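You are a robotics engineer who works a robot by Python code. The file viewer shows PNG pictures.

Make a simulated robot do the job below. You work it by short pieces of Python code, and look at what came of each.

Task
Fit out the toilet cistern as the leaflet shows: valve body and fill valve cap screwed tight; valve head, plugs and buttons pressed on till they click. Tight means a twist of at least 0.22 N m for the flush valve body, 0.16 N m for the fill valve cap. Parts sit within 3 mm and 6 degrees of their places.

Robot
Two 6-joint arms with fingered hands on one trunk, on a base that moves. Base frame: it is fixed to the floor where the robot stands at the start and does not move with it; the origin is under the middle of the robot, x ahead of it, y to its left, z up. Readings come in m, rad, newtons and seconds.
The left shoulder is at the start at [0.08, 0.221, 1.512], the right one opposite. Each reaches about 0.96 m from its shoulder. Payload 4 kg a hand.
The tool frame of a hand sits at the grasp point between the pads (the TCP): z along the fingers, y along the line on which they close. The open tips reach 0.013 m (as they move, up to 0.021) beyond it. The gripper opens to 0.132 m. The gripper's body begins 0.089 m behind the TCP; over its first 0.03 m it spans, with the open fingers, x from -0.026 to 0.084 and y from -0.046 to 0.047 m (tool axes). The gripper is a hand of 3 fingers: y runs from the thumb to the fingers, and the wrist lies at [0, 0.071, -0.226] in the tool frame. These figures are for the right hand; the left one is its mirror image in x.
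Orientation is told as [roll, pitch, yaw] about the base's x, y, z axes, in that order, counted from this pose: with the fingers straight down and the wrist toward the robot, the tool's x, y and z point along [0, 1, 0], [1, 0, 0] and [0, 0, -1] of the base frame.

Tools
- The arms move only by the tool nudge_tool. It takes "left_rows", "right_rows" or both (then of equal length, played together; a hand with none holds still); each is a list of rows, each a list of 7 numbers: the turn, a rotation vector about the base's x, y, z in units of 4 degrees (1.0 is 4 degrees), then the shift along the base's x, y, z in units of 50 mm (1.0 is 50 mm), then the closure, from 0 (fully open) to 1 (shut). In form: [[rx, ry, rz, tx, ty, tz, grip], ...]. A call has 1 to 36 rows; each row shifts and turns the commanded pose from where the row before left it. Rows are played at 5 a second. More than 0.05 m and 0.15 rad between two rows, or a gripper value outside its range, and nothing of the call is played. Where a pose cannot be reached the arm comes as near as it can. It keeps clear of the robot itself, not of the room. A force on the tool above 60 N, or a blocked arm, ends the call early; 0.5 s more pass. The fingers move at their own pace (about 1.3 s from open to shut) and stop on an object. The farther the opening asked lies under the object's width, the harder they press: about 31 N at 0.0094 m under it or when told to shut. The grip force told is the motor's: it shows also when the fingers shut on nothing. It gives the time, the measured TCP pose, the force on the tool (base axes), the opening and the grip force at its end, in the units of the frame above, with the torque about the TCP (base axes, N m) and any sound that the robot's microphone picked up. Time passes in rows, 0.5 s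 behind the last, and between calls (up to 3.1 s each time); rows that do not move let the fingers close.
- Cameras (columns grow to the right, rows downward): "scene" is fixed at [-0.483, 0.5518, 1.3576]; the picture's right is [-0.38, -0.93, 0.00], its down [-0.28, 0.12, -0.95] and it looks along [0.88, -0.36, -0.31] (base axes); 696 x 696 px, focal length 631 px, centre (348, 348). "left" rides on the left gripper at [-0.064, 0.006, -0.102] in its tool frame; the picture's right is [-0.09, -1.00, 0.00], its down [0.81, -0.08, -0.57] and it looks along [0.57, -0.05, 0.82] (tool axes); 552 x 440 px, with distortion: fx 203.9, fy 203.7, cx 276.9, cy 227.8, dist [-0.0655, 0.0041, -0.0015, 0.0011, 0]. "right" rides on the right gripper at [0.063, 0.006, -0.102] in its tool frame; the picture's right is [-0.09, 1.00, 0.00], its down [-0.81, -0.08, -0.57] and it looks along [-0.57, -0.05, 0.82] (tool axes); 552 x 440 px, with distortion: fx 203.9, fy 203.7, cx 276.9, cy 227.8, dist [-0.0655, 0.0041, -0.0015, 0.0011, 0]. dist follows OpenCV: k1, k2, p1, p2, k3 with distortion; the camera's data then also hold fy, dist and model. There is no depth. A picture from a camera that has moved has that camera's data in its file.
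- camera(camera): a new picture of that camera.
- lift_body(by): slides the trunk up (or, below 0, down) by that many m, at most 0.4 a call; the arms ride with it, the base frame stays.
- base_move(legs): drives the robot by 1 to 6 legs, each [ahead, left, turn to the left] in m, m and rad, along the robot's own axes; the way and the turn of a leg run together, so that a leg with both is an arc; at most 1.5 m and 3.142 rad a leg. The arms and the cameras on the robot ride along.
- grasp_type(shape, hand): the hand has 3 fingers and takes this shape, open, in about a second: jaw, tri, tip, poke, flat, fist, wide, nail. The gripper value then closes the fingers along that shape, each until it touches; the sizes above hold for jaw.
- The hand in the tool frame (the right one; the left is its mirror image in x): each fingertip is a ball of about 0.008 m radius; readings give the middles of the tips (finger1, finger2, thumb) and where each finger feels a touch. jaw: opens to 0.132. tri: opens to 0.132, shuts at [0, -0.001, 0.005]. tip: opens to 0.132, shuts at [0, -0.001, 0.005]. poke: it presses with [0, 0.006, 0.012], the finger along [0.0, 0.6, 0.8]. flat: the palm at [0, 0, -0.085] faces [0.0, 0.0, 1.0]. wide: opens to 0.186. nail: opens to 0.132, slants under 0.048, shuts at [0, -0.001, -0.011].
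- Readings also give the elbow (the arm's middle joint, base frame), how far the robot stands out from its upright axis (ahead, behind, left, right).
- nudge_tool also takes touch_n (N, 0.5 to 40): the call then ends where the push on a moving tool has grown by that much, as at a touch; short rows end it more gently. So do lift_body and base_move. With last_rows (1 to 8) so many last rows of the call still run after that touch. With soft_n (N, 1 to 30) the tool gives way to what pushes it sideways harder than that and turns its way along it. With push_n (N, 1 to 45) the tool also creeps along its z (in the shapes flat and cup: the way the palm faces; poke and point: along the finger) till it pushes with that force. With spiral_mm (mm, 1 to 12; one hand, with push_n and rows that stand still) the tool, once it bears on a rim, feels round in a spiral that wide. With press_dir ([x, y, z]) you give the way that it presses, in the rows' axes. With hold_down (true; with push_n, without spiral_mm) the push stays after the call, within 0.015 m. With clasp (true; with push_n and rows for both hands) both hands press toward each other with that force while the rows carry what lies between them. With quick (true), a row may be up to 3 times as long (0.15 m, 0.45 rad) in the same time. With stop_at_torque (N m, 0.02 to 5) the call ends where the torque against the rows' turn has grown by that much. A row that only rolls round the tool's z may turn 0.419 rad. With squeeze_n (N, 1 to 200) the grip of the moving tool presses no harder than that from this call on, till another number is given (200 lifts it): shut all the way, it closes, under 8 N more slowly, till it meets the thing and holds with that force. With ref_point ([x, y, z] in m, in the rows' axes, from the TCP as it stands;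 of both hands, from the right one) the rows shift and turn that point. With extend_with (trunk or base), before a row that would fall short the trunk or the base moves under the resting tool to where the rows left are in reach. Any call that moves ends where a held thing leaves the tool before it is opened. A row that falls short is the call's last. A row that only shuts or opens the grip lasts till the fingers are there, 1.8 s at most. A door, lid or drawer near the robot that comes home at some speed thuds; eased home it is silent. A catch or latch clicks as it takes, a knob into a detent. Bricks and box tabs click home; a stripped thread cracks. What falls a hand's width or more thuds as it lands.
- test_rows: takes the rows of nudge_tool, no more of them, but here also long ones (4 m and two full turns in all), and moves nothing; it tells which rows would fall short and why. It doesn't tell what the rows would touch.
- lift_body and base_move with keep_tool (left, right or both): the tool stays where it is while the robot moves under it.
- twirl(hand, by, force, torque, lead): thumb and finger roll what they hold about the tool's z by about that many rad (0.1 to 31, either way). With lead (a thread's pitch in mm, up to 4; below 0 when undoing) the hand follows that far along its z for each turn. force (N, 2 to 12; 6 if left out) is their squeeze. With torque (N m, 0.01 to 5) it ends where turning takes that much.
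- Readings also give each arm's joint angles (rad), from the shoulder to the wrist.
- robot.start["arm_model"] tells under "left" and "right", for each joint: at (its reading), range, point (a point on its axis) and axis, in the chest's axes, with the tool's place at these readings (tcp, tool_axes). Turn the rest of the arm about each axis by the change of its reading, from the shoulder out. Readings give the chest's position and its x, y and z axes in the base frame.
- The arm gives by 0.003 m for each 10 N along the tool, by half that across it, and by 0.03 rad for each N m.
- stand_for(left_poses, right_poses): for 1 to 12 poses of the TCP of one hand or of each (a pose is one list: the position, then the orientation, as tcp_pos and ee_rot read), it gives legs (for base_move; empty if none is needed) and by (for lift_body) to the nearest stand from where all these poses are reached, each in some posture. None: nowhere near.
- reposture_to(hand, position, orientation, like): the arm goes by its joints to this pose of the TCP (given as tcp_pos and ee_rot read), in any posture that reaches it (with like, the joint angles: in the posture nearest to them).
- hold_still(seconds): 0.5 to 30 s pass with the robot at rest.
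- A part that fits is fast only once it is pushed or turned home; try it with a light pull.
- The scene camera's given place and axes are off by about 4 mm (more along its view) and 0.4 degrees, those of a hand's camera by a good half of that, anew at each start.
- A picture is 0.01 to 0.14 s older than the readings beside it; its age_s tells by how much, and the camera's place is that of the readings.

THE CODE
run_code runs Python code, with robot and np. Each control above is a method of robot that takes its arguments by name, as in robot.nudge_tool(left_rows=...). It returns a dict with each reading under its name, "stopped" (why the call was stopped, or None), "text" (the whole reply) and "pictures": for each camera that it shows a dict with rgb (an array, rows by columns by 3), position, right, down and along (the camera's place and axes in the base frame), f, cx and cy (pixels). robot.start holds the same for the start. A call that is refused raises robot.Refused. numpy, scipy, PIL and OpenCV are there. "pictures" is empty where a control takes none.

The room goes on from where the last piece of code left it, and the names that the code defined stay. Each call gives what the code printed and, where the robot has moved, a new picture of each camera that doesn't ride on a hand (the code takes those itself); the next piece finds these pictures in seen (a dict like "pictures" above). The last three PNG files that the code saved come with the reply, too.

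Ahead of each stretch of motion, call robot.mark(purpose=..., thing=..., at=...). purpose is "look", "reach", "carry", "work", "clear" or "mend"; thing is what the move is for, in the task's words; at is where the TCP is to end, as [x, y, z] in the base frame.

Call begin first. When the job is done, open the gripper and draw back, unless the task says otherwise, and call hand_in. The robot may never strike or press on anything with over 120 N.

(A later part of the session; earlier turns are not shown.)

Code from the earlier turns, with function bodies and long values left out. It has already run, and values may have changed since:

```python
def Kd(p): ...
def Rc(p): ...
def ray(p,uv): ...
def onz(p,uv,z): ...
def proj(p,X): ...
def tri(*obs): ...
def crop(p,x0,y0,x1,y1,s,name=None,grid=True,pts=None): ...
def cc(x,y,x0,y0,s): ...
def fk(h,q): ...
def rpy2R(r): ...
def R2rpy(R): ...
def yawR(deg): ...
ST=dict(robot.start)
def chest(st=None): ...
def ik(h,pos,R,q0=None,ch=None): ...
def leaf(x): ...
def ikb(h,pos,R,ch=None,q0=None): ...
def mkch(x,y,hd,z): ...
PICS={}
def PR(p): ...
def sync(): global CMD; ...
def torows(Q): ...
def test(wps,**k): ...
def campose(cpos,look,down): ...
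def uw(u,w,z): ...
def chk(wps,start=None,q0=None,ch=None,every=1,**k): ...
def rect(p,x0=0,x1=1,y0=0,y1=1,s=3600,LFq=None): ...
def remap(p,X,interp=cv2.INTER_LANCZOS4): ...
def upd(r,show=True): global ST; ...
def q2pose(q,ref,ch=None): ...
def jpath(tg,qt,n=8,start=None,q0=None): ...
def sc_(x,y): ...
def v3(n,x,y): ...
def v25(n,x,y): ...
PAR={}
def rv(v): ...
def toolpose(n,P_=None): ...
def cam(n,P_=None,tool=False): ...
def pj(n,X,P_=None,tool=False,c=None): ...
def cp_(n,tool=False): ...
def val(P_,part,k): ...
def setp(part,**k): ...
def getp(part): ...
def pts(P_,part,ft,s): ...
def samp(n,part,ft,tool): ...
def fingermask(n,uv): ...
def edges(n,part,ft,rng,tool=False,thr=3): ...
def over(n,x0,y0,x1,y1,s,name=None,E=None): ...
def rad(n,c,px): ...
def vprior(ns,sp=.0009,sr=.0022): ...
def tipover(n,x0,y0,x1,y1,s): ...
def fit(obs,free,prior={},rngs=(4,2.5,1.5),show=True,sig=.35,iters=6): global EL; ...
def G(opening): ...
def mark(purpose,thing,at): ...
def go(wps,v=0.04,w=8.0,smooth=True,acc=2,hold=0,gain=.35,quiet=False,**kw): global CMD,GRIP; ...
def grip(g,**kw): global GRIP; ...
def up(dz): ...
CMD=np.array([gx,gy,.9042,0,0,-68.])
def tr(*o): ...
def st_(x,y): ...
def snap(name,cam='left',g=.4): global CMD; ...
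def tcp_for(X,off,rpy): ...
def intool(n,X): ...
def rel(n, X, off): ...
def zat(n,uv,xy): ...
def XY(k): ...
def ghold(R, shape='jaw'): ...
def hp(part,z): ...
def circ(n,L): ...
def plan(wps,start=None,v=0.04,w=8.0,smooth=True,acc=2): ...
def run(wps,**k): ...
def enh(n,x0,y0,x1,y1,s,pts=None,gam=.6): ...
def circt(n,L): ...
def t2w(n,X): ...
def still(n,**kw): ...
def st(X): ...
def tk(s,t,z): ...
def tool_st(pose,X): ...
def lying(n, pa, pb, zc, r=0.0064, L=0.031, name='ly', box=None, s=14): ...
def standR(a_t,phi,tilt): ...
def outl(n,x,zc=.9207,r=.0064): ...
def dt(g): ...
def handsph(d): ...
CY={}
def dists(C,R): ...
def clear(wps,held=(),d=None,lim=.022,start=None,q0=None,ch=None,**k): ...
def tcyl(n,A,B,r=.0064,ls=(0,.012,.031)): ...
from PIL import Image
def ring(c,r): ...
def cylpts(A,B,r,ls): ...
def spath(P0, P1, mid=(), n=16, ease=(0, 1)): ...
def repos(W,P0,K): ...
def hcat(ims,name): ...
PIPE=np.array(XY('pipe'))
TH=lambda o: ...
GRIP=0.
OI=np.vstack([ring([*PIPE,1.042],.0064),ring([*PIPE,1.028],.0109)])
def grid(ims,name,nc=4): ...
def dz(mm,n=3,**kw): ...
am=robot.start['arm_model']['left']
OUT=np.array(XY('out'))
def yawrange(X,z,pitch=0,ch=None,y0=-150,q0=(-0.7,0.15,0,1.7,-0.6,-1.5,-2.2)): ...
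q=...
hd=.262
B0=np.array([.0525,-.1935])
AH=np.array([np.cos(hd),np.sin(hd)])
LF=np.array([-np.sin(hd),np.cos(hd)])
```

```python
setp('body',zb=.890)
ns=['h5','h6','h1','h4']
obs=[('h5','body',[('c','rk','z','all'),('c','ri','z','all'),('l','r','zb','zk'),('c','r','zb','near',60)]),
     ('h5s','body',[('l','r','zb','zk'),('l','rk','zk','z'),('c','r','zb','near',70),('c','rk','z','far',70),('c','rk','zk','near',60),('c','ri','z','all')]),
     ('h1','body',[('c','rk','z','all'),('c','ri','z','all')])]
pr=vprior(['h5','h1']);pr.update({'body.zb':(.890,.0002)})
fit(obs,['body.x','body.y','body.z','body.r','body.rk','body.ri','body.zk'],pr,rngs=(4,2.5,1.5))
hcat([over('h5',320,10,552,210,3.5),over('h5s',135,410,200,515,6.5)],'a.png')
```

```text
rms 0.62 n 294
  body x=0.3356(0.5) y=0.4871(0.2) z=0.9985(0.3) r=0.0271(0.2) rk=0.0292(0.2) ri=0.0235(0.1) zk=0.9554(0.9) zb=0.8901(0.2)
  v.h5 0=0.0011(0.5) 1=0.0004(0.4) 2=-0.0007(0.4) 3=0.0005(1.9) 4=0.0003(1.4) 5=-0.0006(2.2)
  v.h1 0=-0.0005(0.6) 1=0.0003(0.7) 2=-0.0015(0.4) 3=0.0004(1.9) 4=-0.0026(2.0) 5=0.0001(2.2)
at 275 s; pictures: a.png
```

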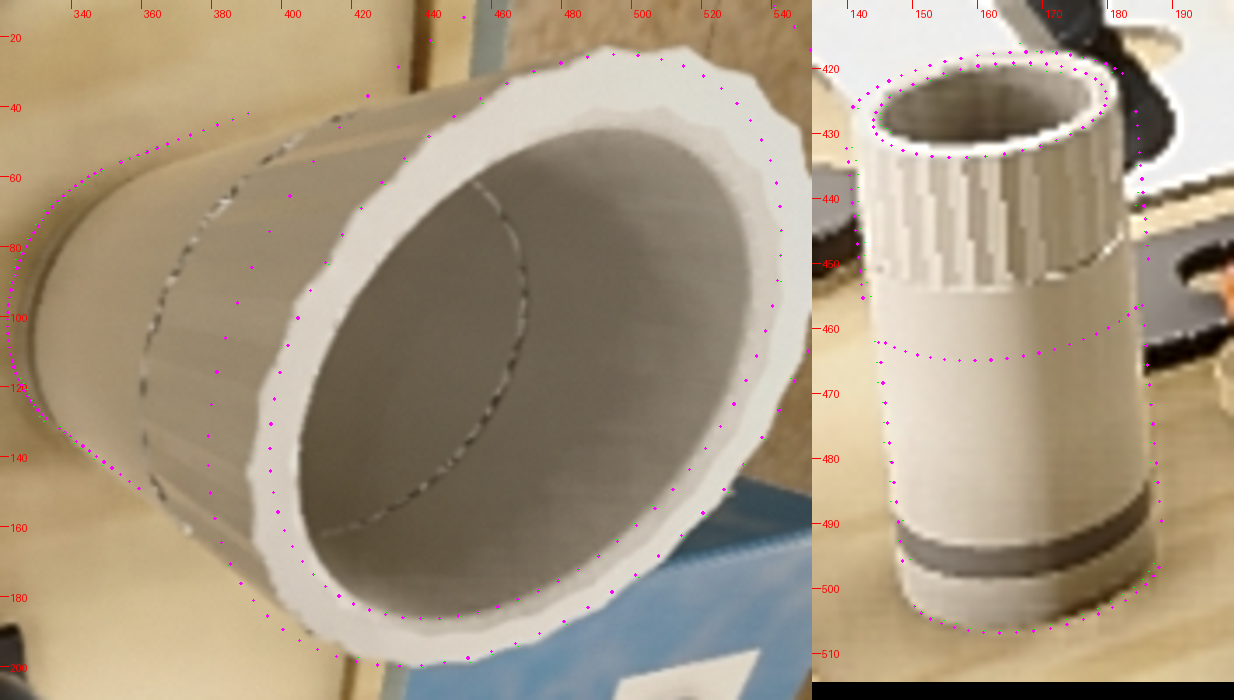

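```python
for k in [k for k in PAR if k.startswith('v.h5.') or k.startswith('v.h1.')]: del PAR[k]
setp('body',r=.026,rk=.0263,ri=.0212,zk=.969,z=.999,x=.3355,y=.4878)
pr=vprior(['h5','h1']);pr.update({'body.zb':(.890,.0002)})
fit(obs,['body.x','body.y','body.z','body.r','body.rk','body.ri','body.zk'],pr,rngs=(8,6,4,2.5,1.5))
hcat([over('h5',320,10,552,210,3.5),over('h5s',135,410,200,515,6.5)],'a.png')
```

```text
rms 0.43 n 348
  body x=0.3373(0.5) y=0.4883(0.2) z=0.9973(0.3) r=0.0264(0.2) rk=0.0270(0.1) ri=0.0221(0.1) zk=0.9697(0.5) zb=0.8900(0.2)
  v.h5 0=0.0001(0.5) 1=-0.0023(0.3) 2=0.0014(0.4) 3=-0.0008(1.7) 4=-0.0005(1.4) 5=0.0007(2.2)
  v.h1 0=-0.0011(0.5) 1=-0.0003(0.7) 2=-0.0020(0.4) 3=-0.0025(1.8) 4=-0.0006(1.8) 5=0.0005(2.2)
at 275 s; pictures: a.png
```

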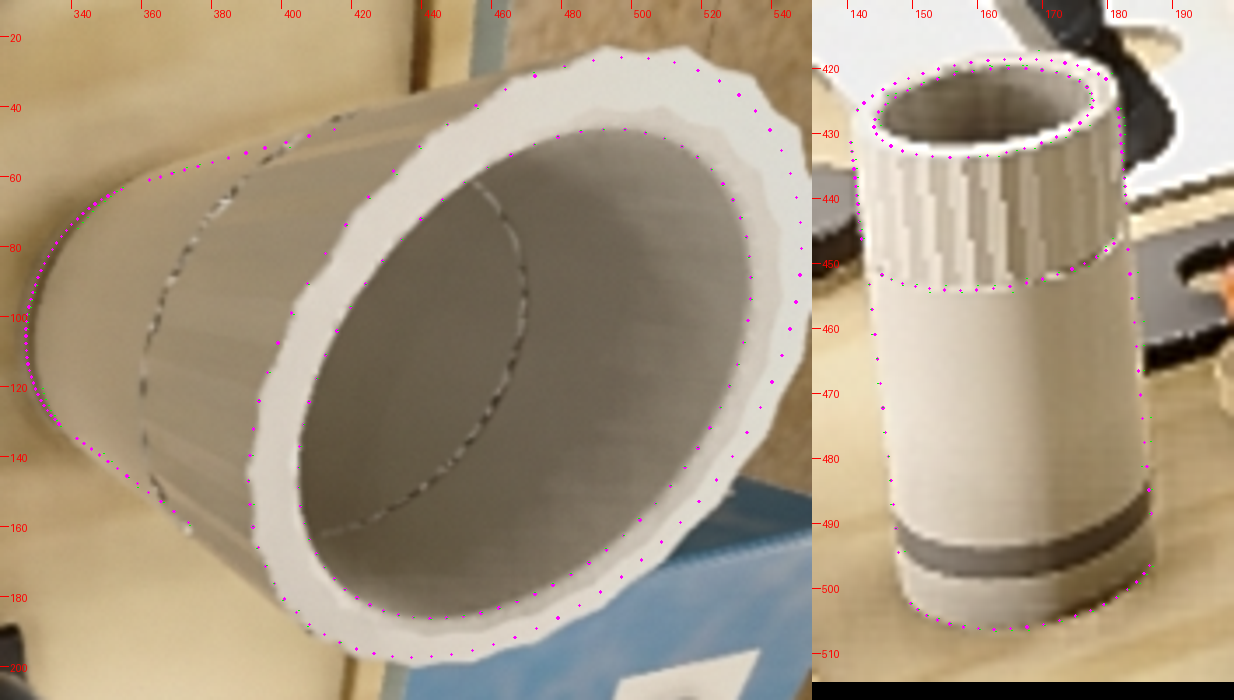

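```python
CY['piston']=[*PIPE,.0065,1.028,1.0415];CY['body']=[.337,.4885,.027,.89,.998]
g=G(.072);pre=tcp_for([.337,.4888,1.028],[0,.001,0],[0,0,-100])
Wp=[up(.055)+[0,0,-136,G(.03)],[.50,-.02,1.135,0,0,-130,G(.04)],[.36,.42,1.075,0,0,-103,g],pre+[g]]
clear(Wp,lim=.03)
mark('reach','flush valve body',[.337,.4885,.985])
run(Wp)
snap('w0');snap('w0s','scene')
obs=[('w0','body',[('c','rk','z','all'),('c','ri','z','all'),('l','r','zb','zk'),('c','r','zb','near',60)]),
     ('w0s','body',[('l','r','zb','zk'),('c','r','zb','near',70),('c','rk','zk','near',60)])]
pr=vprior(['w0'],.0006);pr.update({'body.zb':(.890,.0002)})
fit(obs,['body.x','body.y','body.z','body.r','body.rk','body.ri'],pr,rngs=(5,3,1.5))
over('w0',190,90,370,270,5,'a.png')
```

```text
clear: {'piston': (7, 0.0), 'pipe': (8, 0.0), 'postL': (21, 0.19), 'body': (22, 1.0), 'float': (28, 0.0)} ik err 0.0 q4min 1.56 q6 -1.75 q7 -2.69 -2.04 rows 22
t 280.2 pos [0.338  0.4903 1.0292] rpy [  0.11  -0.06 -99.92] F [0.2, 0.7, -0.9] M [0.0, 0.03, -0.01] open 0.0734 gf 0.0 | stopped: None | left joints allow a turn about the tool's z of: [0.175, -1.571]
   err mm [0.8 0.5 1.2] deg [-0.08 -0.1   0.08] q [0.724, 0.202, 0.0, 1.588, -0.281, -1.15, -2.7] chest z 1.5793
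  snap w0 cam-derived - cmd [-0.9 -0.3  0.4] [-0.17  0.04 -0.02]
rms 0.48 n 233
  body x=0.3375(0.5) y=0.4879(0.2) z=0.9980(0.9) r=0.0269(0.2) rk=0.0267(0.2) ri=0.0213(0.2) zb=0.8900(0.2)
  v.w0 0=-0.0002(0.4) 1=0.0001(0.2) 2=0.0000(0.6) 3=-0.0004(1.6) 4=0.0002(2.0) 5=-0.0000(2.2)
at 280 s; pictures: scene, a.png
```

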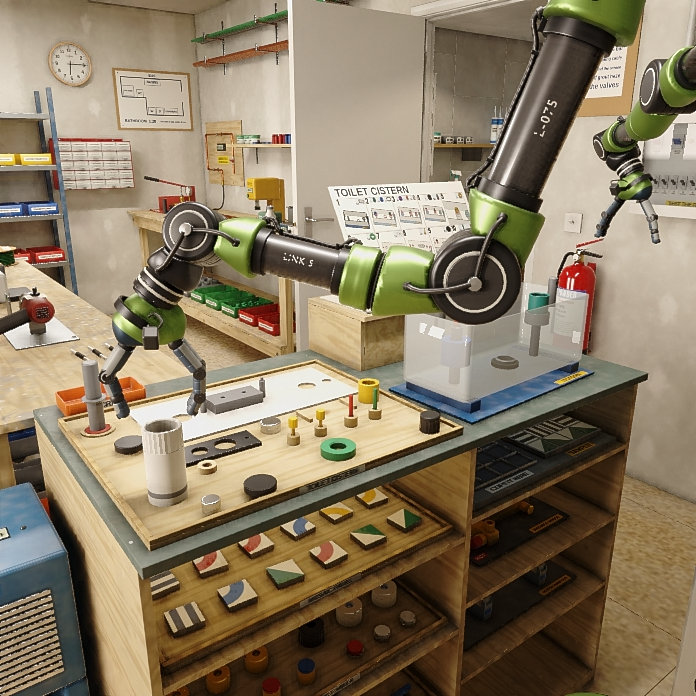

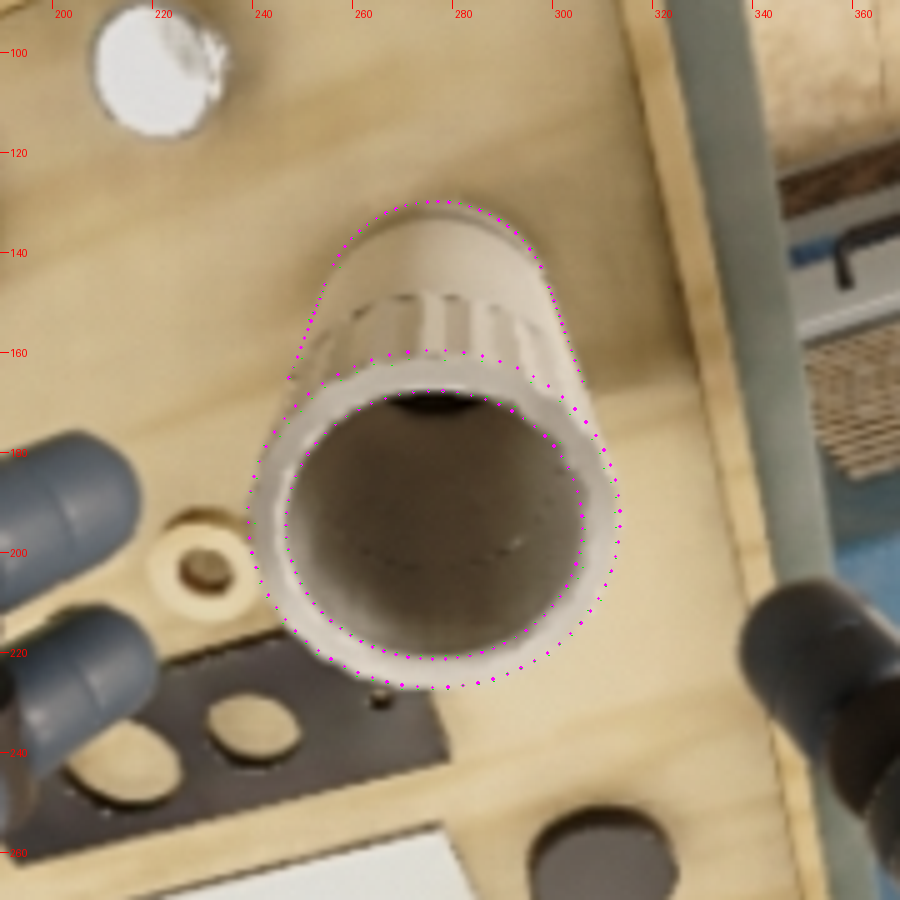

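```python
xy=rel('w0',XY('body'),[0,.0016,.04]);print(np.array(xy)-CMD[:2])
go([xy+[.988]],v=.02)
grip(1,squeeze_n=10)
snap('w1',g=0)
t,Rt=toolpose('w1');print(Rt.T@(np.array([*XY('body'),.998])-t))
setp('hw',x=0,y=.0016,z=t[2]-.998,z2=t[2]-.890,zk=t[2]-.9697,r=.0268,ri=.0215,tx=0,ty=0,zp=.005)
HW=[('c','r','z','all'),('c','ri','z','all'),('l','r','zk','z2'),('c','r','z2','near',60)]
fit([('w1','hw',HW,True)],['hw.x','hw.y','hw.tx','hw.ty'],{'hw.z':(PAR['hw.z'],.0005),'hw.r':(.0268,.0002),'hw.ri':(.0215,.0003)},rngs=(3,2,1.5))
over('w1',190,110,370,290,5,'a.png')
```

```text
[ 0.0013 -0.0001]
t 281.8 pos [0.3383 0.4894 0.9901] rpy [  0.     0.06 -99.92] F [0.8, 0.7, -0.3] M [0.0, -0.04, -0.02] open 0.0734 gf 0.2 | stopped: None | left joints allow a turn about the tool's z of: [0.175, -1.92]
   err mm [ 0.2 -0.2  2.1] deg [ 0.06 -0.01  0.08] q [0.719, 0.199, 0.0, 1.477, -0.302, -1.04, -2.658] chest z 1.5793
t 283.5 pos [0.3382 0.4895 0.9898] rpy [  0.11  -0.06 -99.92] F [-0.1, -0.1, 0.1] M [-0.02, -0.03, 0.0] open 0.0459 gf 10.6 | stopped: None | left joints allow a turn about the tool's z of: [0.175, -1.92]
   touch [[-0.0088, 0.0246, 0.0046], [0.0104, 0.0261, 0.0058], [0.0002, -0.0252, 0.0046]]
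   tips [[-0.0124, 0.0305, 0.0046], [0.0122, 0.0324, 0.006], [0.0003, -0.0314, 0.004]]
  snap w1 cam-derived - cmd [1.  0.3 0.7] [-0.09  0.02  0.01]
[-0.0009  0.0021 -0.0096]
rms 0.35 n 143
  hw x=-0.0003(0.3) y=0.0012(0.1) tx=0.0071(2.1) ty=0.0028(2.3) z=-0.0099(0.4) r=0.0270(0.1) ri=0.0213(0.1)
at 283 s; pictures: scene, a.png
```

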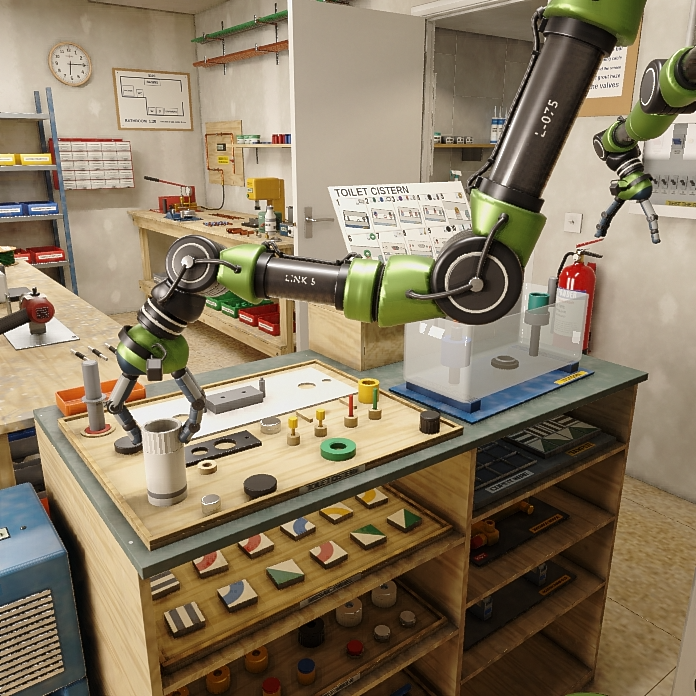

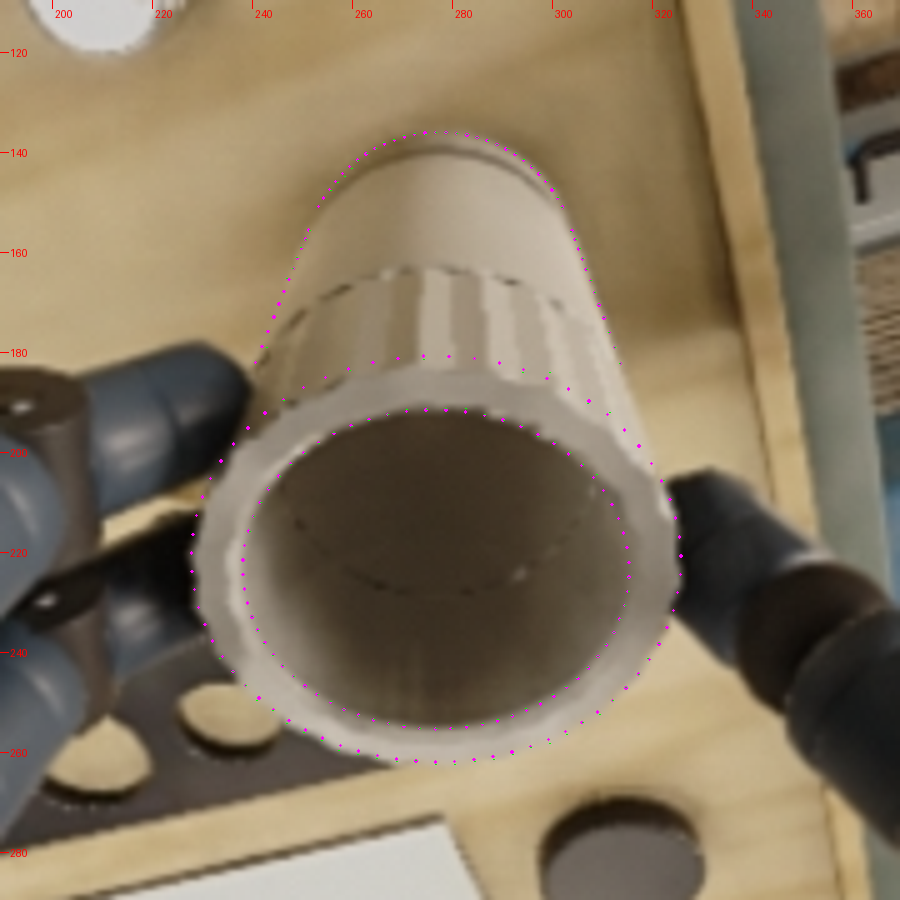

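```python
del CY['body']
BH=[((0,.001,z),.027) for z in (.02,.05,.075)]+[((.02*np.cos(a),.02*np.sin(a),.0915),.007) for a in np.arange(0,6.28,.785)]
bot=hp('hw',PAR['hw.z2']);print(bot)
hv=tcp_for([*OUT,.927+.016],bot,[0,0,-80])
Wp=[up(.03),[.38,.40,1.11,0,0,-104],[.47,.08,1.22,0,0,-122],[.545,-.16,1.215,0,0,-130],[hv[0],hv[1],1.16,0,0,-118],hv]
clear(Wp,held=BH,d=.032,lim=.035)
rows=torows(plan(Wp));print(len(rows),robot.test_rows(left_rows=rows)['text'])
```

```text
[-0.      0.0005  0.0984]
  clear: {'tray': (-4, 0.0), 'table': (6, 0.0), 'tankfloor': (25, 1.0), 'basket': (29, 1.0), 'postL': (31, 0.58), 'btnS': (34, 0.0)} ik err 0.0 q4min 0.7 q6 -1.99 q7 -2.68 -0.87 rows 32
32 every row is in reach
left fingertips at the last pose, as now bent (base frame): [[0.567, -0.279, 1.037], [0.59, -0.276, 1.036], [0.567, -0.215, 1.038]]
at 283 s; pictures: scene
```

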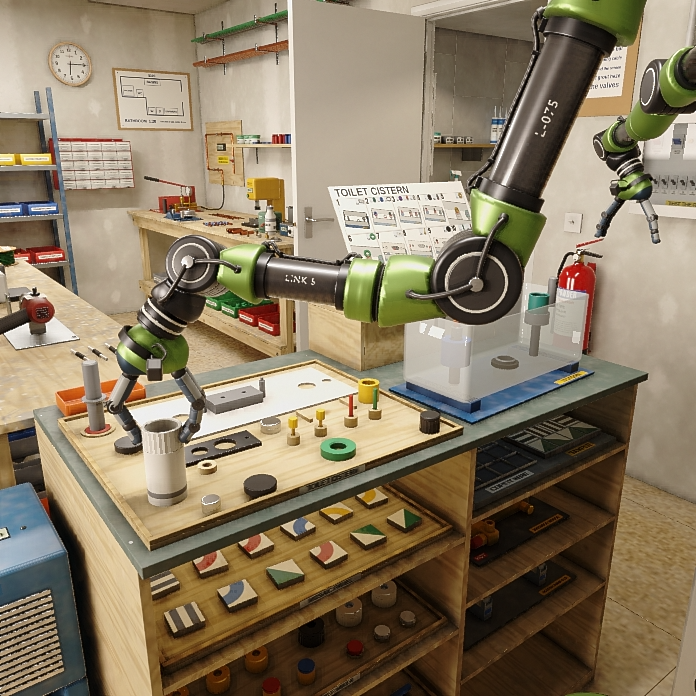

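```python
hv=tcp_for([*OUT,.927+.052],bot,[0,0,-98])
Wp=[up(.03),[.38,.40,1.11,0,0,-104],[.47,.08,1.22,0,0,-122],[.545,-.16,1.215,0,0,-130],[hv[0],hv[1],1.16,0,0,-120],hv]
clear(Wp,held=BH,d=.032,lim=.035)
mark('carry','flush valve body',[*OUT,1.02])
run(Wp)
snap('w2');snap('w2s','scene')
fit([('w2','hw',HW,True)],['hw.x','hw.y','hw.tx','hw.ty'],{'hw.z':(PAR['hw.z'],.0005),'hw.r':(.027,.0002),'hw.ri':(.0213,.0003)},rngs=(3,2,1.5))
GK=np.vstack([ring([*OUT,.927],.021),ring([*OUT,.922],.029)])
i1=over('w2',220,90,340,200,6);i2=enh('w2',240,100,320,170,9,pts=pj('w2',GK),gam=.7)
hcat([i1,i2],'a.png')
Image.fromarray(PICS['w2']['rgb']).resize((1104,880),Image.LANCZOS).save('b.png')
```

```text
clear: {'tray': (-4, 0.0), 'table': (6, 0.0), 'postL': (31, 0.62), 'btnS': (34, 0.0)} ik err 0.0 q4min 0.98 q6 -1.98 q7 -2.68 -1.24 rows 30
t 290.1 pos [ 0.5736 -0.2474  1.0783] rpy [  0.     0.29 -97.92] F [0.4, 0.0, -0.3] M [0.02, 0.01, 0.0] open 0.0459 gf 10.6 | stopped: None | left joints allow a turn about the tool's z of: [1.745, 0.0]
   touch [[-0.0089, 0.0252, 0.0052], [0.0109, 0.0263, 0.0053], [0.0009, -0.0254, 0.0042]]
   err mm [ 0.4 -1.5  0.9] deg [ 0.28 -0.04  0.08] q [-0.892, 0.668, 0.0, 1.007, -0.663, -1.962, -1.248] chest z 1.5783
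  snap w2 cam-derived - cmd [ 1.1 -0.5  0.8] [0.34 0.07 0.09]
rms 0.4 n 134
  hw x=0.0003(0.3) y=0.0011(0.1) tx=0.0059(2.0) ty=0.0046(2.7) z=-0.0100(0.4) r=0.0269(0.1) ri=0.0214(0.1)
at 290 s; pictures: scene, a.png, b.png
```

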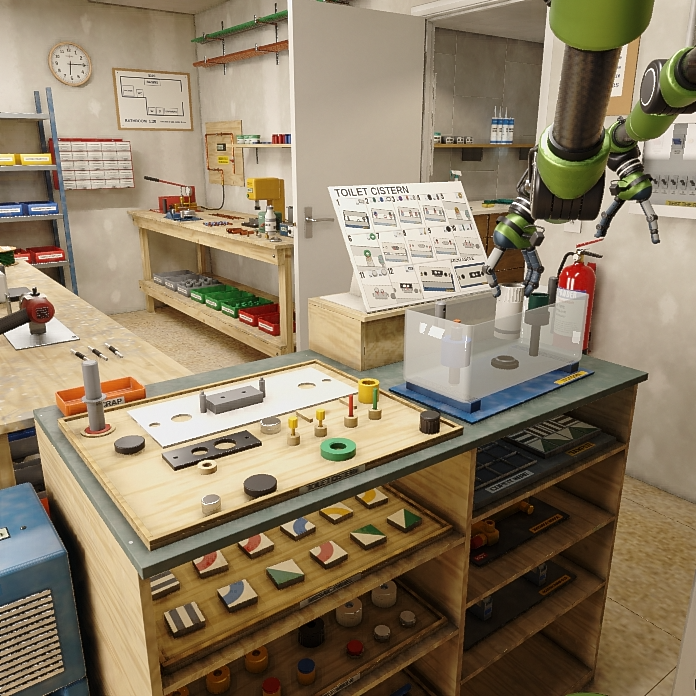

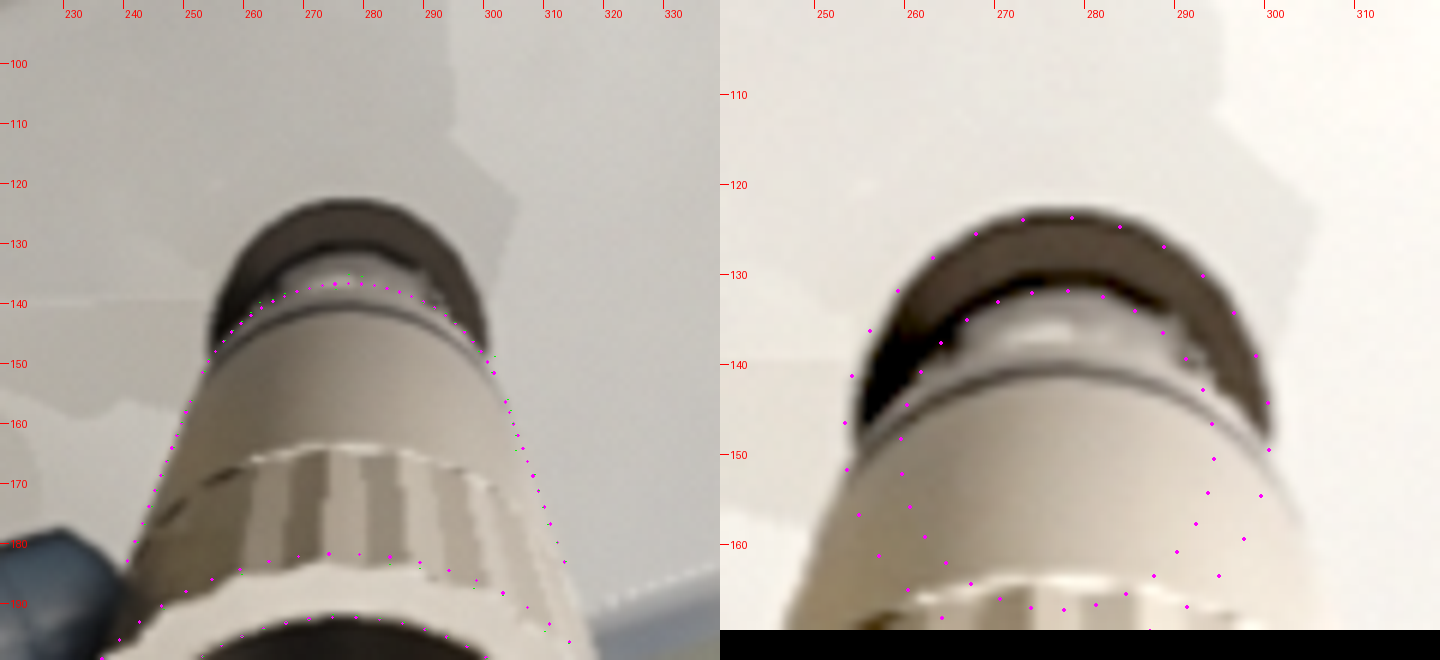

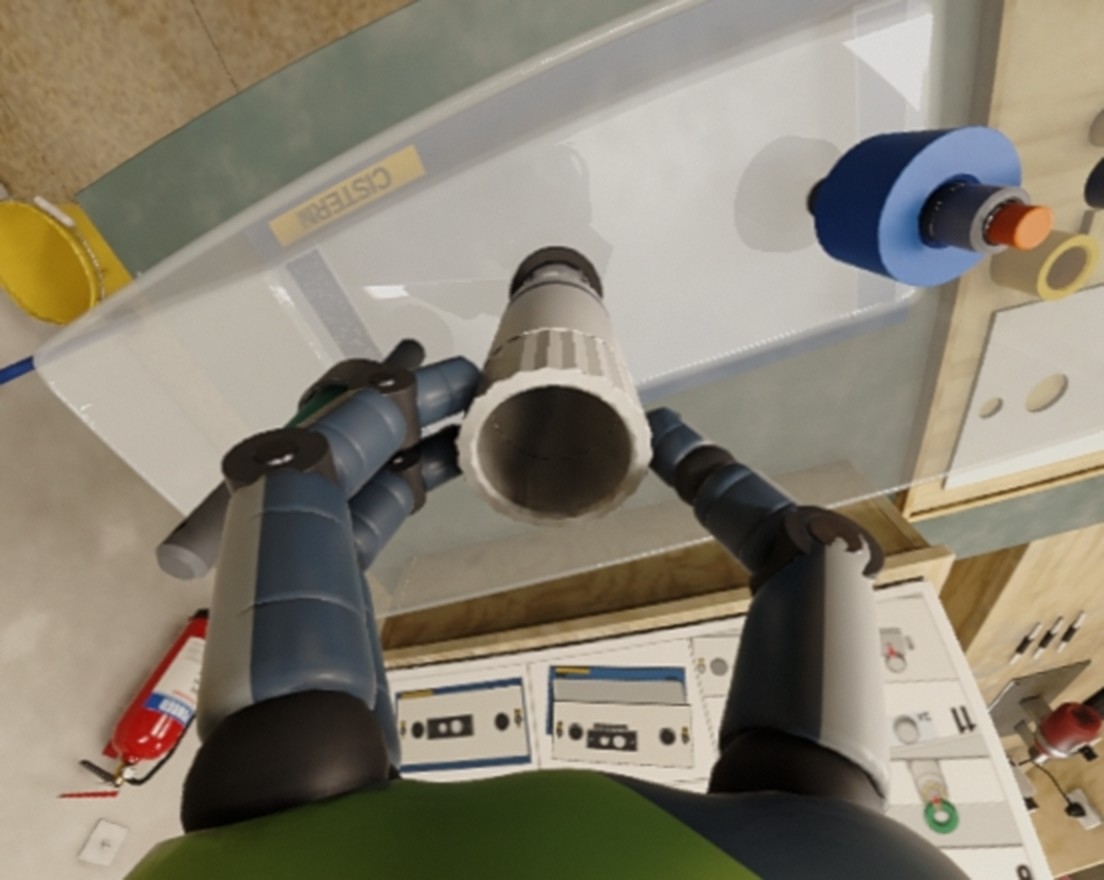

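```python
OUT2=np.array([.5727,-.2459]);bot=np.array([.0003,.0006,.0984])
d=toolpose('w2')[0]-CMD[:3]
P=np.array(tcp_for([*OUT2,.927+.007],bot,[0,0,-80]));P[:2]-=d[:2]*.5
run([list(P)],v=.02,w=6)
snap('w3');t,Rt=toolpose('w3');print('bottom',t+Rt@bot)
enh('w3',240,110,320,180,10,pts=pj('w3',np.vstack([ring([*XY('gk'),.922],.029),ring([*XY('gk'),.9143],.029)])),gam=.8).save('a.png')
```

```text
t 292.0 pos [ 0.5723 -0.2454  1.0332] rpy [  0.46   0.11 -79.93] F [0.2, 0.8, -1.1] M [0.03, -0.02, 0.01] open 0.0463 gf 9.8 | stopped: None | left joints allow a turn about the tool's z of: [2.094, -3.84]
   touch [[-0.009, 0.0253, 0.0053], [0.0115, 0.0256, 0.005], [0.001, -0.0244, 0.0044]]
   err mm [ 0.1 -0.1  0.8] deg [ 0.19 -0.43  0.07] q [-0.873, 0.752, 0.0, 0.723, -0.52, -1.955, -0.86] chest z 1.5783
  snap w3 cam-derived - cmd [0.2 0.6 0. ] [ 0.28 -0.31 -0.02]
bottom [ 0.5734 -0.2451  0.934 ]
at 292 s; pictures: scene, a.png
```

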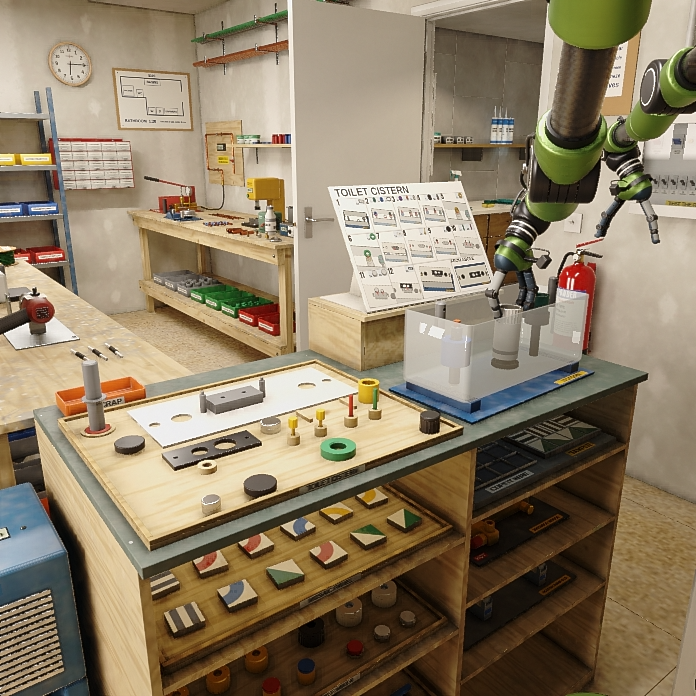

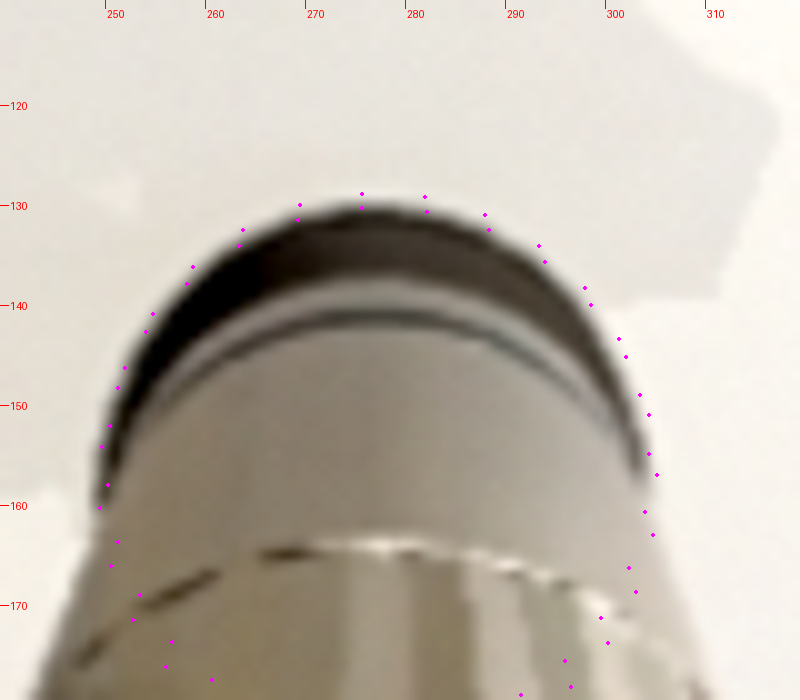

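```python
tg=CMD.copy();tg[1]-=.0011
r=go([list(tg[:2])+[tg[2]-.004],list(tg[:2])+[tg[2]-.017]],v=.002,acc=0,touch_n=4,gain=0);print(r.get('heard'))
snap('w4',g=0);snap('w4s','scene');t,Rt=toolpose('w4');print('bottom',t+Rt@bot,np.array(ST['left_tcp_pos'])+Rt@bot)
u,v=pj('w4s',[*OUT,.93]).astype(int)
hcat([enh('w4',240,110,320,180,9,pts=pj('w4',np.vstack([ring([*XY('gk'),.922],.029)])),gam=.8),enh('w4s',u-25,v-25,u+25,v+17,15,gam=1.3)],'a.png')
```

```text
t 293.8 pos [ 0.572  -0.2465  1.0259] rpy [  0.46   0.11 -79.93] F [-0.7, 0.7, 1.3] M [0.0, -0.01, 0.03] open 0.0465 gf 10.8 | stopped: stopped in row 7 (left hand): the force on the tool changed by as much as was asked; the commanded pose now lies on the row's line, as far along as the tool got | left joints allow a turn about the tool's z of: [2.094, -0.524] stopped in row 7 (left hand): the force on the tool changed by as much as was asked; the commanded pose now lies on the row's line, as far along as the tool got
   touch [[-0.0085, 0.0238, 0.0048], [0.0104, 0.0251, 0.0045], [0.001, -0.0263, 0.0045]]
None
  snap w4 cam-derived - cmd [-0.5 -1.  -0.5] [ 0.33 -0.37  0.03]
bottom [ 0.5731 -0.2469  0.9272] [ 0.5731 -0.2466  0.9275]
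at 294 s; pictures: scene, a.png
```

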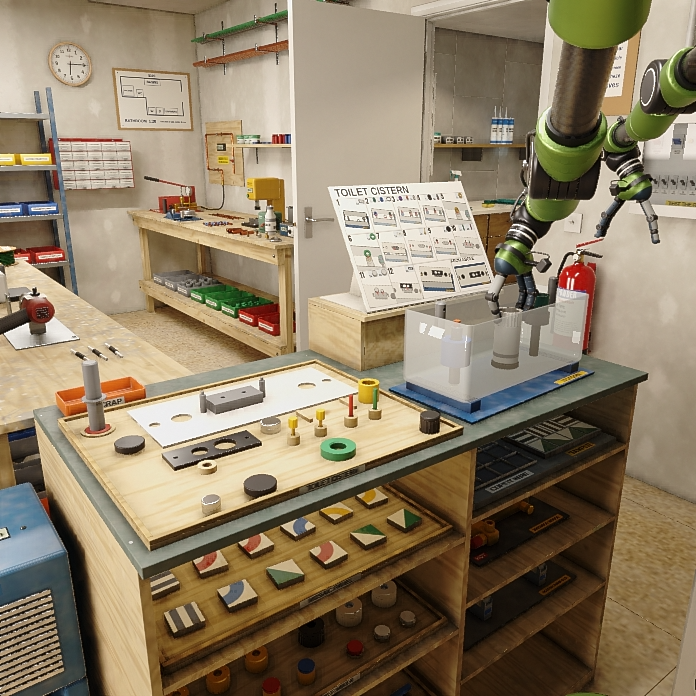

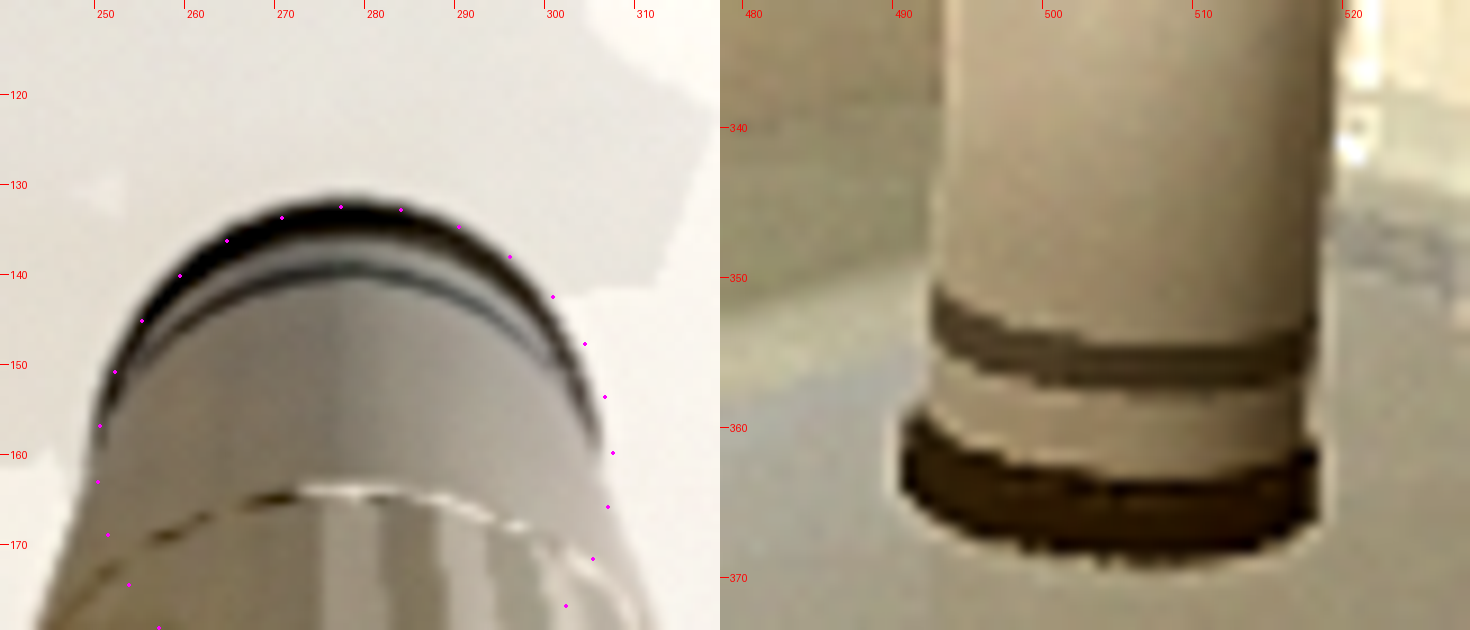

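```python
setp('hw',zg0=.0984-.0075,zg1=.0984-.013)
fit([('w3','hw',HW,True)],['hw.x','hw.y','hw.tx','hw.ty'],{'hw.z':(PAR['hw.z'],.0005),'hw.r':(.027,.0002),'hw.ri':(.0213,.0003)},rngs=(2,1.5));print(hp('hw',.0984))
fit([('w4','hw',HW,True)],['hw.x','hw.y','hw.tx','hw.ty'],{'hw.z':(PAR['hw.z'],.0005),'hw.r':(.027,.0002),'hw.ri':(.0213,.0003)},rngs=(2,1.5));b4=hp('hw',.0984);print(b4)
i1=over('w4',240,110,320,180,9)
setp('g2',x=.5723,y=-.2455,z0=.9143,z=.922,r=.0289)
fit([('w4','g2',[('c','r','z0','near',70)])],['g2.x','g2.y'],{},rngs=(2,1.5))
t,Rt=toolpose('w4');print('body foot',t+Rt@b4)
hcat([i1,over('w4',240,110,320,180,9)],'a.png')
```

```text
rms 0.42 n 143
  hw x=0.0002(0.3) y=0.0011(0.1) tx=0.0020(2.2) ty=0.0125(2.5) z=-0.0102(0.4) r=0.0270(0.1) ri=0.0213(0.1)
[0.0014 0.0009 0.0984]
rms 0.37 n 145
  hw x=0.0002(0.3) y=0.0001(0.1) tx=-0.0059(2.2) ty=-0.0031(2.6) z=-0.0103(0.4) r=0.0270(0.1) ri=0.0213(0.1)
[-0.0001  0.0007  0.0984]
rms 0.12 n 35
  g2 x=0.5731(0.1) y=-0.2464(0.2)
body foot [ 0.5727 -0.2471  0.9272]
at 294 s; pictures: a.png
```

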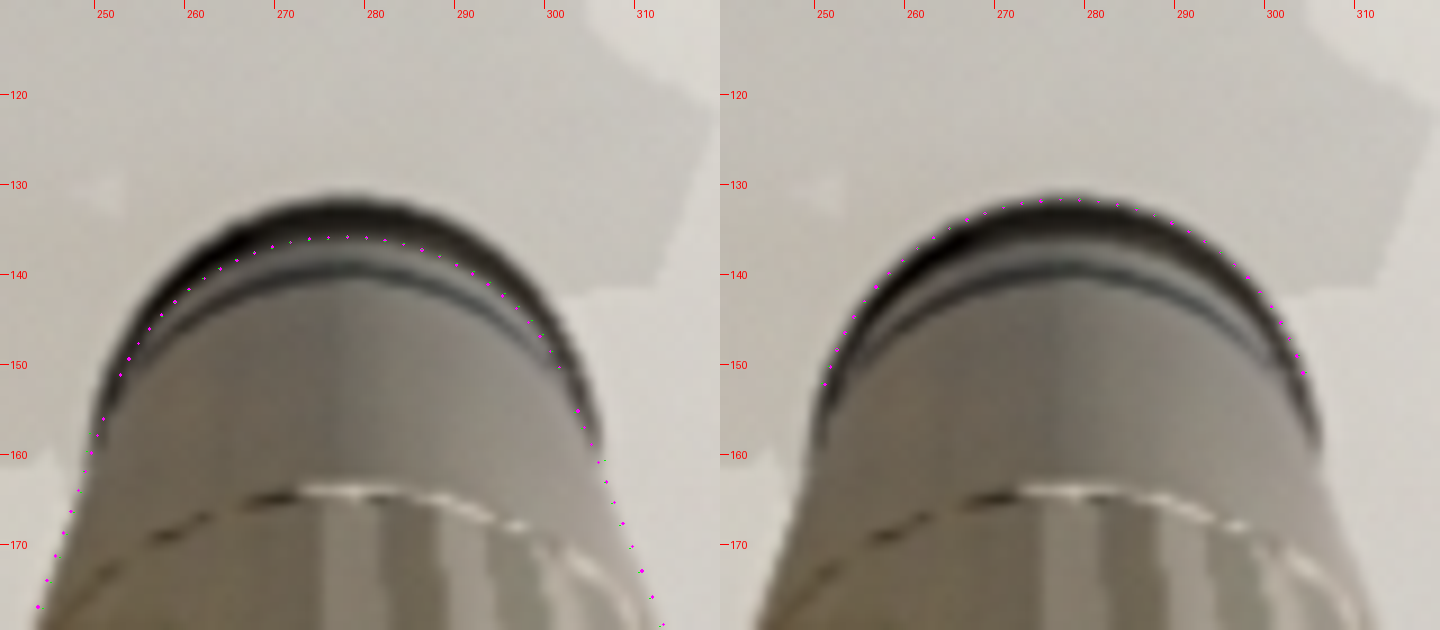

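```python
def turn(deg,step=8.4,**kw):
    global CMD
    n=int(np.ceil(abs(deg)/step));rows=[[0,0,deg/n/4,0,0,0,GRIP]]*n
    y0=CMD[5];z0=ST['left_tcp_pos'][2]
    r=robot.nudge_tool(left_rows=rows,**kw);upd(r)
    CMD[5]=y0+deg*(.5 if r['stopped'] else 1);sync()
    print('   turned',round(CMD[5]-y0,1),'dz mm',round((ST['left_tcp_pos'][2]-z0)*1e3,1),'M',ST['left_moment'],'q',ST['left_joint angles'],r.get('heard'));return r
mark('work','flush valve body',list(CMD[:3]))
r=turn(-116,push_n=4,stop_at_torque=.2)
snap('w5',g=0);snap('w5s','scene')
u,v=pj('w5s',[*OUT,.93]).astype(int)
hcat([enh('w5',240,110,320,180,9,gam=.8),enh('w5s',u-25,v-25,u+25,v+17,15,gam=1.3)],'a.png')
```

```text
t 297.3 pos [ 0.5737 -0.2446  1.0243] rpy [  0.23   0.17 164.27] F [1.7, 3.8, 2.2] M [0.0, -0.02, 0.05] open 0.0462 gf 10.0 | stopped: None | left joints allow a turn about the tool's z of: [0.0, -2.443]
   touch [[-0.0088, 0.0238, 0.0048], [0.0113, 0.0242, 0.0047], [0.0012, -0.0272, 0.0035]]
   turned -115.7 dz mm -1.6 M [0.0, -0.02, 0.05] q [-0.815, 0.346, 0.0, 1.374, -0.204, -1.042, -2.824] None
  snap w5 cam-derived - cmd [ 0.7 -1.2 -0.8] [-0.02 -0.03 -0.18]
at 297 s; pictures: scene, a.png
```

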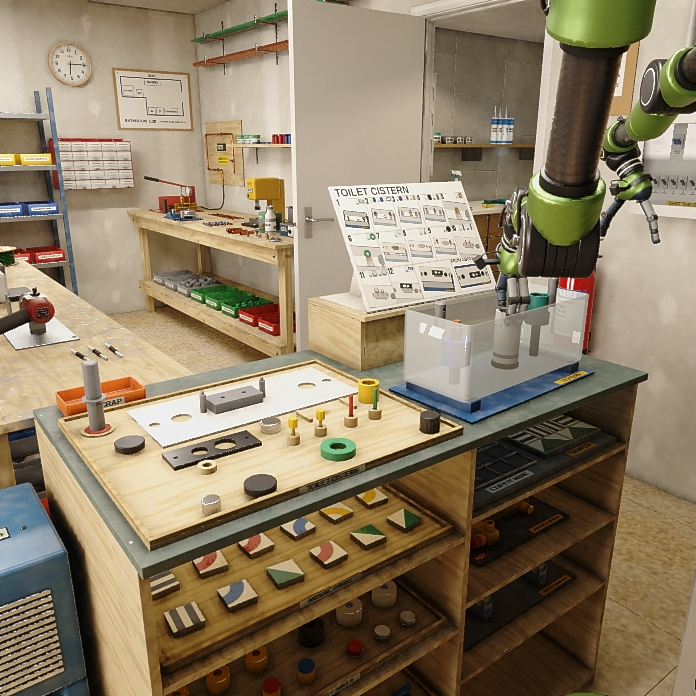

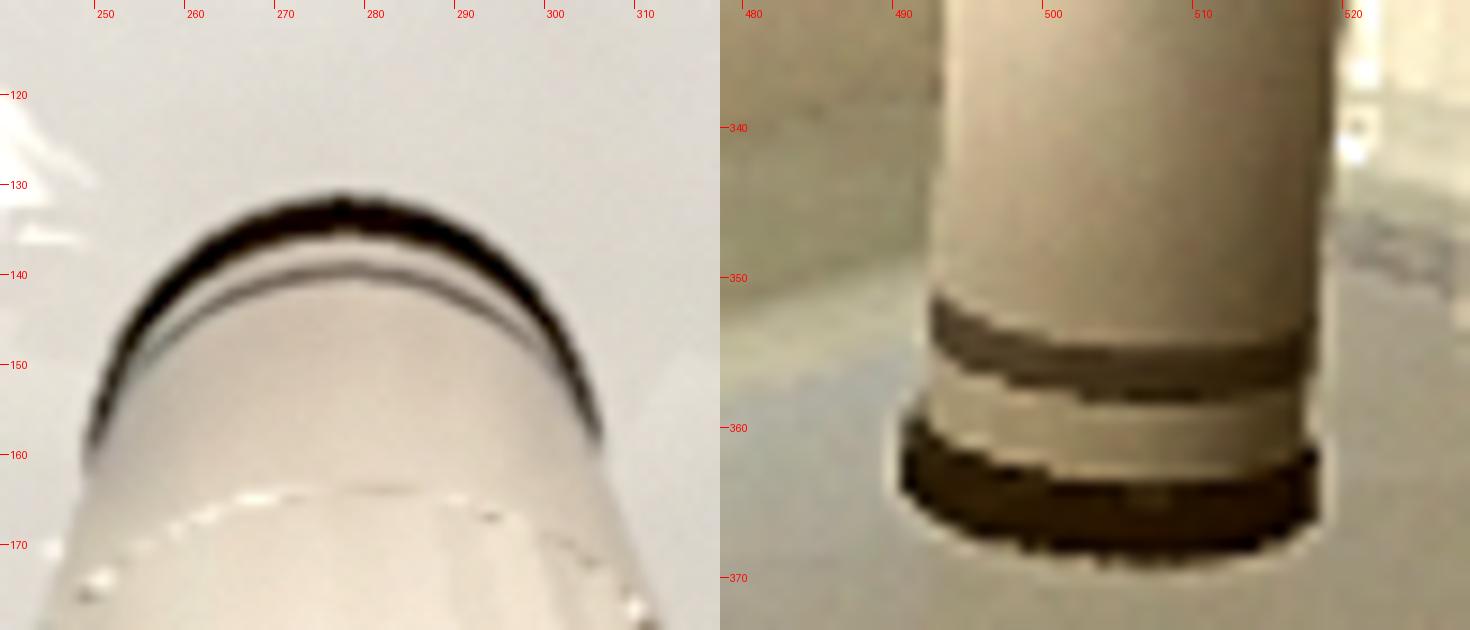

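```python
for pitch in (0,-4,-8,-12):
    q=np.array(ST['left_joint angles'],float);o=[]
    for y in range(-195,150,10):
        q,e=ik('left',[*OUT,1.023],rpy2R(np.radians([0,pitch,y])),q);o.append(np.r_[y,q,e])
        if q[3]<.3: q[3]+=.2;q[1]-=.1
    o=np.array(o);print(pitch,'maxerr',o[:,8].max().round(4),'q4min',o[:,4].min().round(2),'q6min',o[:,6].min().round(3),'at',o[o[:,6].argmin(),0],'q7',o[-3:,7].round(2),o[-3:,0])
CY['body']=[*OUT,.027,.92,1.035]
W=[[*OUT,1.023,0,-8*min(1,(y+195)/60),y,G(.068)] for y in range(-185,136,10)]
g0=GRIP;GRIP=G(.068);clear(W,lim=.05);GRIP=g0
rows=torows(plan(W,w=20,acc=0));print(len(rows),robot.test_rows(left_rows=rows)['text'])
```

```text
0 maxerr 0.0049 q4min 0.21 q6min -1.899 at 15.0 q7 [2.57 2.79 3.  ] [125. 135. 145.]
-4 maxerr 0.003 q4min 0.52 q6min -1.996 at -25.0 q7 [2.6  2.81 3.  ] [125. 135. 145.]
-8 maxerr 0.0042 q4min 0.68 q6min -2.007 at -45.0 q7 [2.63 2.82 3.  ] [125. 135. 145.]
-12 maxerr 0.0052 q4min 0.85 q6min -2.007 at -45.0 q7 [2.65 2.84 3.  ] [125. 135. 145.]
  clear: {'body': (5, 0.62), 'wF': (10, 0.64), 'wB': (11, 0.14), 'basket': (11, 0.9), 'cup': (20, 0.9), 'stem': (47, 0.9)} ik err 0.0039 q4min 0.68 q6 -2.01 q7 -2.83 2.82 rows 44
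17 left hand would fall short: row 8, 9 (row 8: joint 5 at its end (1 is at the shoulder); short by 0.002 m and 0.052 rad; another posture of the arm reaches the last pose; with extend_with the robot looks for a place from which the rows are in reach)
left fingertips at the last pose, as now bent (base frame): [[0.559, -0.219, 1.02], [0.541, -0.235, 1.021], [0.594, -0.271, 1.013]]
at 297 s; pictures: scene
```

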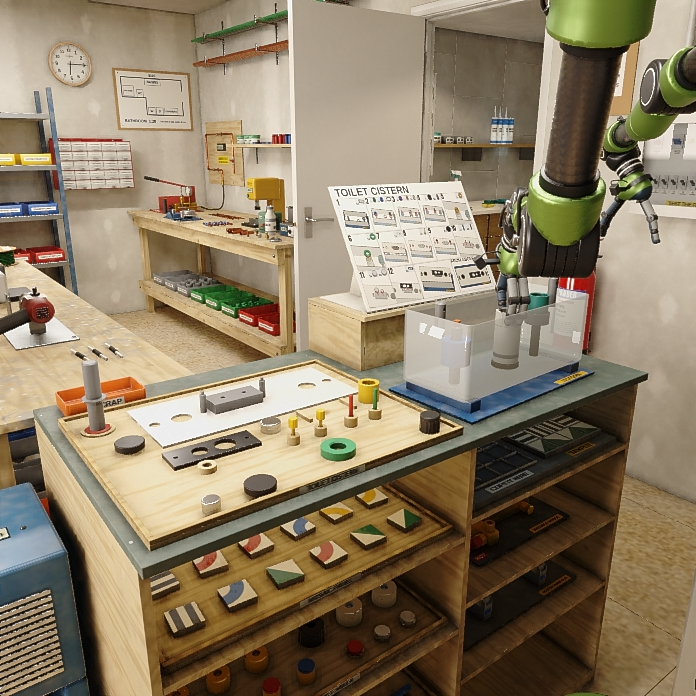

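```python
grip(G(.068));sync()
c=np.array([.5729,-.2462])
W=[[*c,1.0245,0,-2.*min(1,(y+195)/40),y,G(.068)] for y in list(range(-185,126,10))+[130]]
rows=torows(plan(W,w=13));t=robot.test_rows(left_rows=rows)['text'];print(len(rows),t)
if t.startswith('every'):
    mark('reach','flush valve body',[*c,1.0245])
    go(W,w=13,quick=True)
    snap('w6')
    setp('bs',x=c[0],y=c[1],z=1.034,r=.027,ri=.0213,zk=1.006,z0=.926)
    BS=[('c','r','z','all'),('c','ri','z','all'),('l','r','z0','zk'),('c','r','z0','near',60)]
    fit([('w6','bs',BS)],['bs.x','bs.y'],{'bs.z':(1.034,.001),'bs.z0':(.926,.001)},rngs=(4,2.5,1.5))
    over('w6',190,110,370,290,5,'a.png');print(toolpose('w6')[0])
```

```text
t 299.3 pos [ 0.5733 -0.2444  1.0247] rpy [  0.06   0.17 163.92] F [-0.4, 0.3, 0.0] M [-0.04, -0.02, -0.03] open 0.0689 gf 0.0 | stopped: None | left joints allow a turn about the tool's z of: [0.0, -2.443]
   tips [[-0.0126, 0.0417, 0.0047], [0.0119, 0.0425, 0.005], [0.0006, -0.0445, 0.004]]
28 every row is in reach
left fingertips at the last pose, as now bent (base frame): [[0.553, -0.208, 1.019], [0.535, -0.224, 1.019], [0.6, -0.282, 1.017]]
t 305.5 pos [ 0.5715 -0.2486  1.0227] rpy [  0.23  -2.12 129.89] F [-0.1, -0.5, 0.2] M [0.0, -0.02, -0.03] open 0.069 gf 0.1 | stopped: None | left joints allow a turn about the tool's z of: [2.094, -0.175]
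   err mm [-1.4 -2.4 -1.8] deg [-0.06  0.25 -0.1 ] q [-0.744, 0.377, 0.0, 1.33, 0.274, -1.096, 2.7] chest z 1.5782
  snap w6 cam-derived - cmd [-3.3 -1.9 -1.2] [-0.12  0.27 -0.18]
rms 0.42 n 166
  bs x=0.5719(0.1) y=-0.2457(0.1) z=1.0352(0.2) z0=0.9262(0.8)
[ 0.5696 -0.2481  1.0233]
at 305 s; pictures: scene, a.png
```

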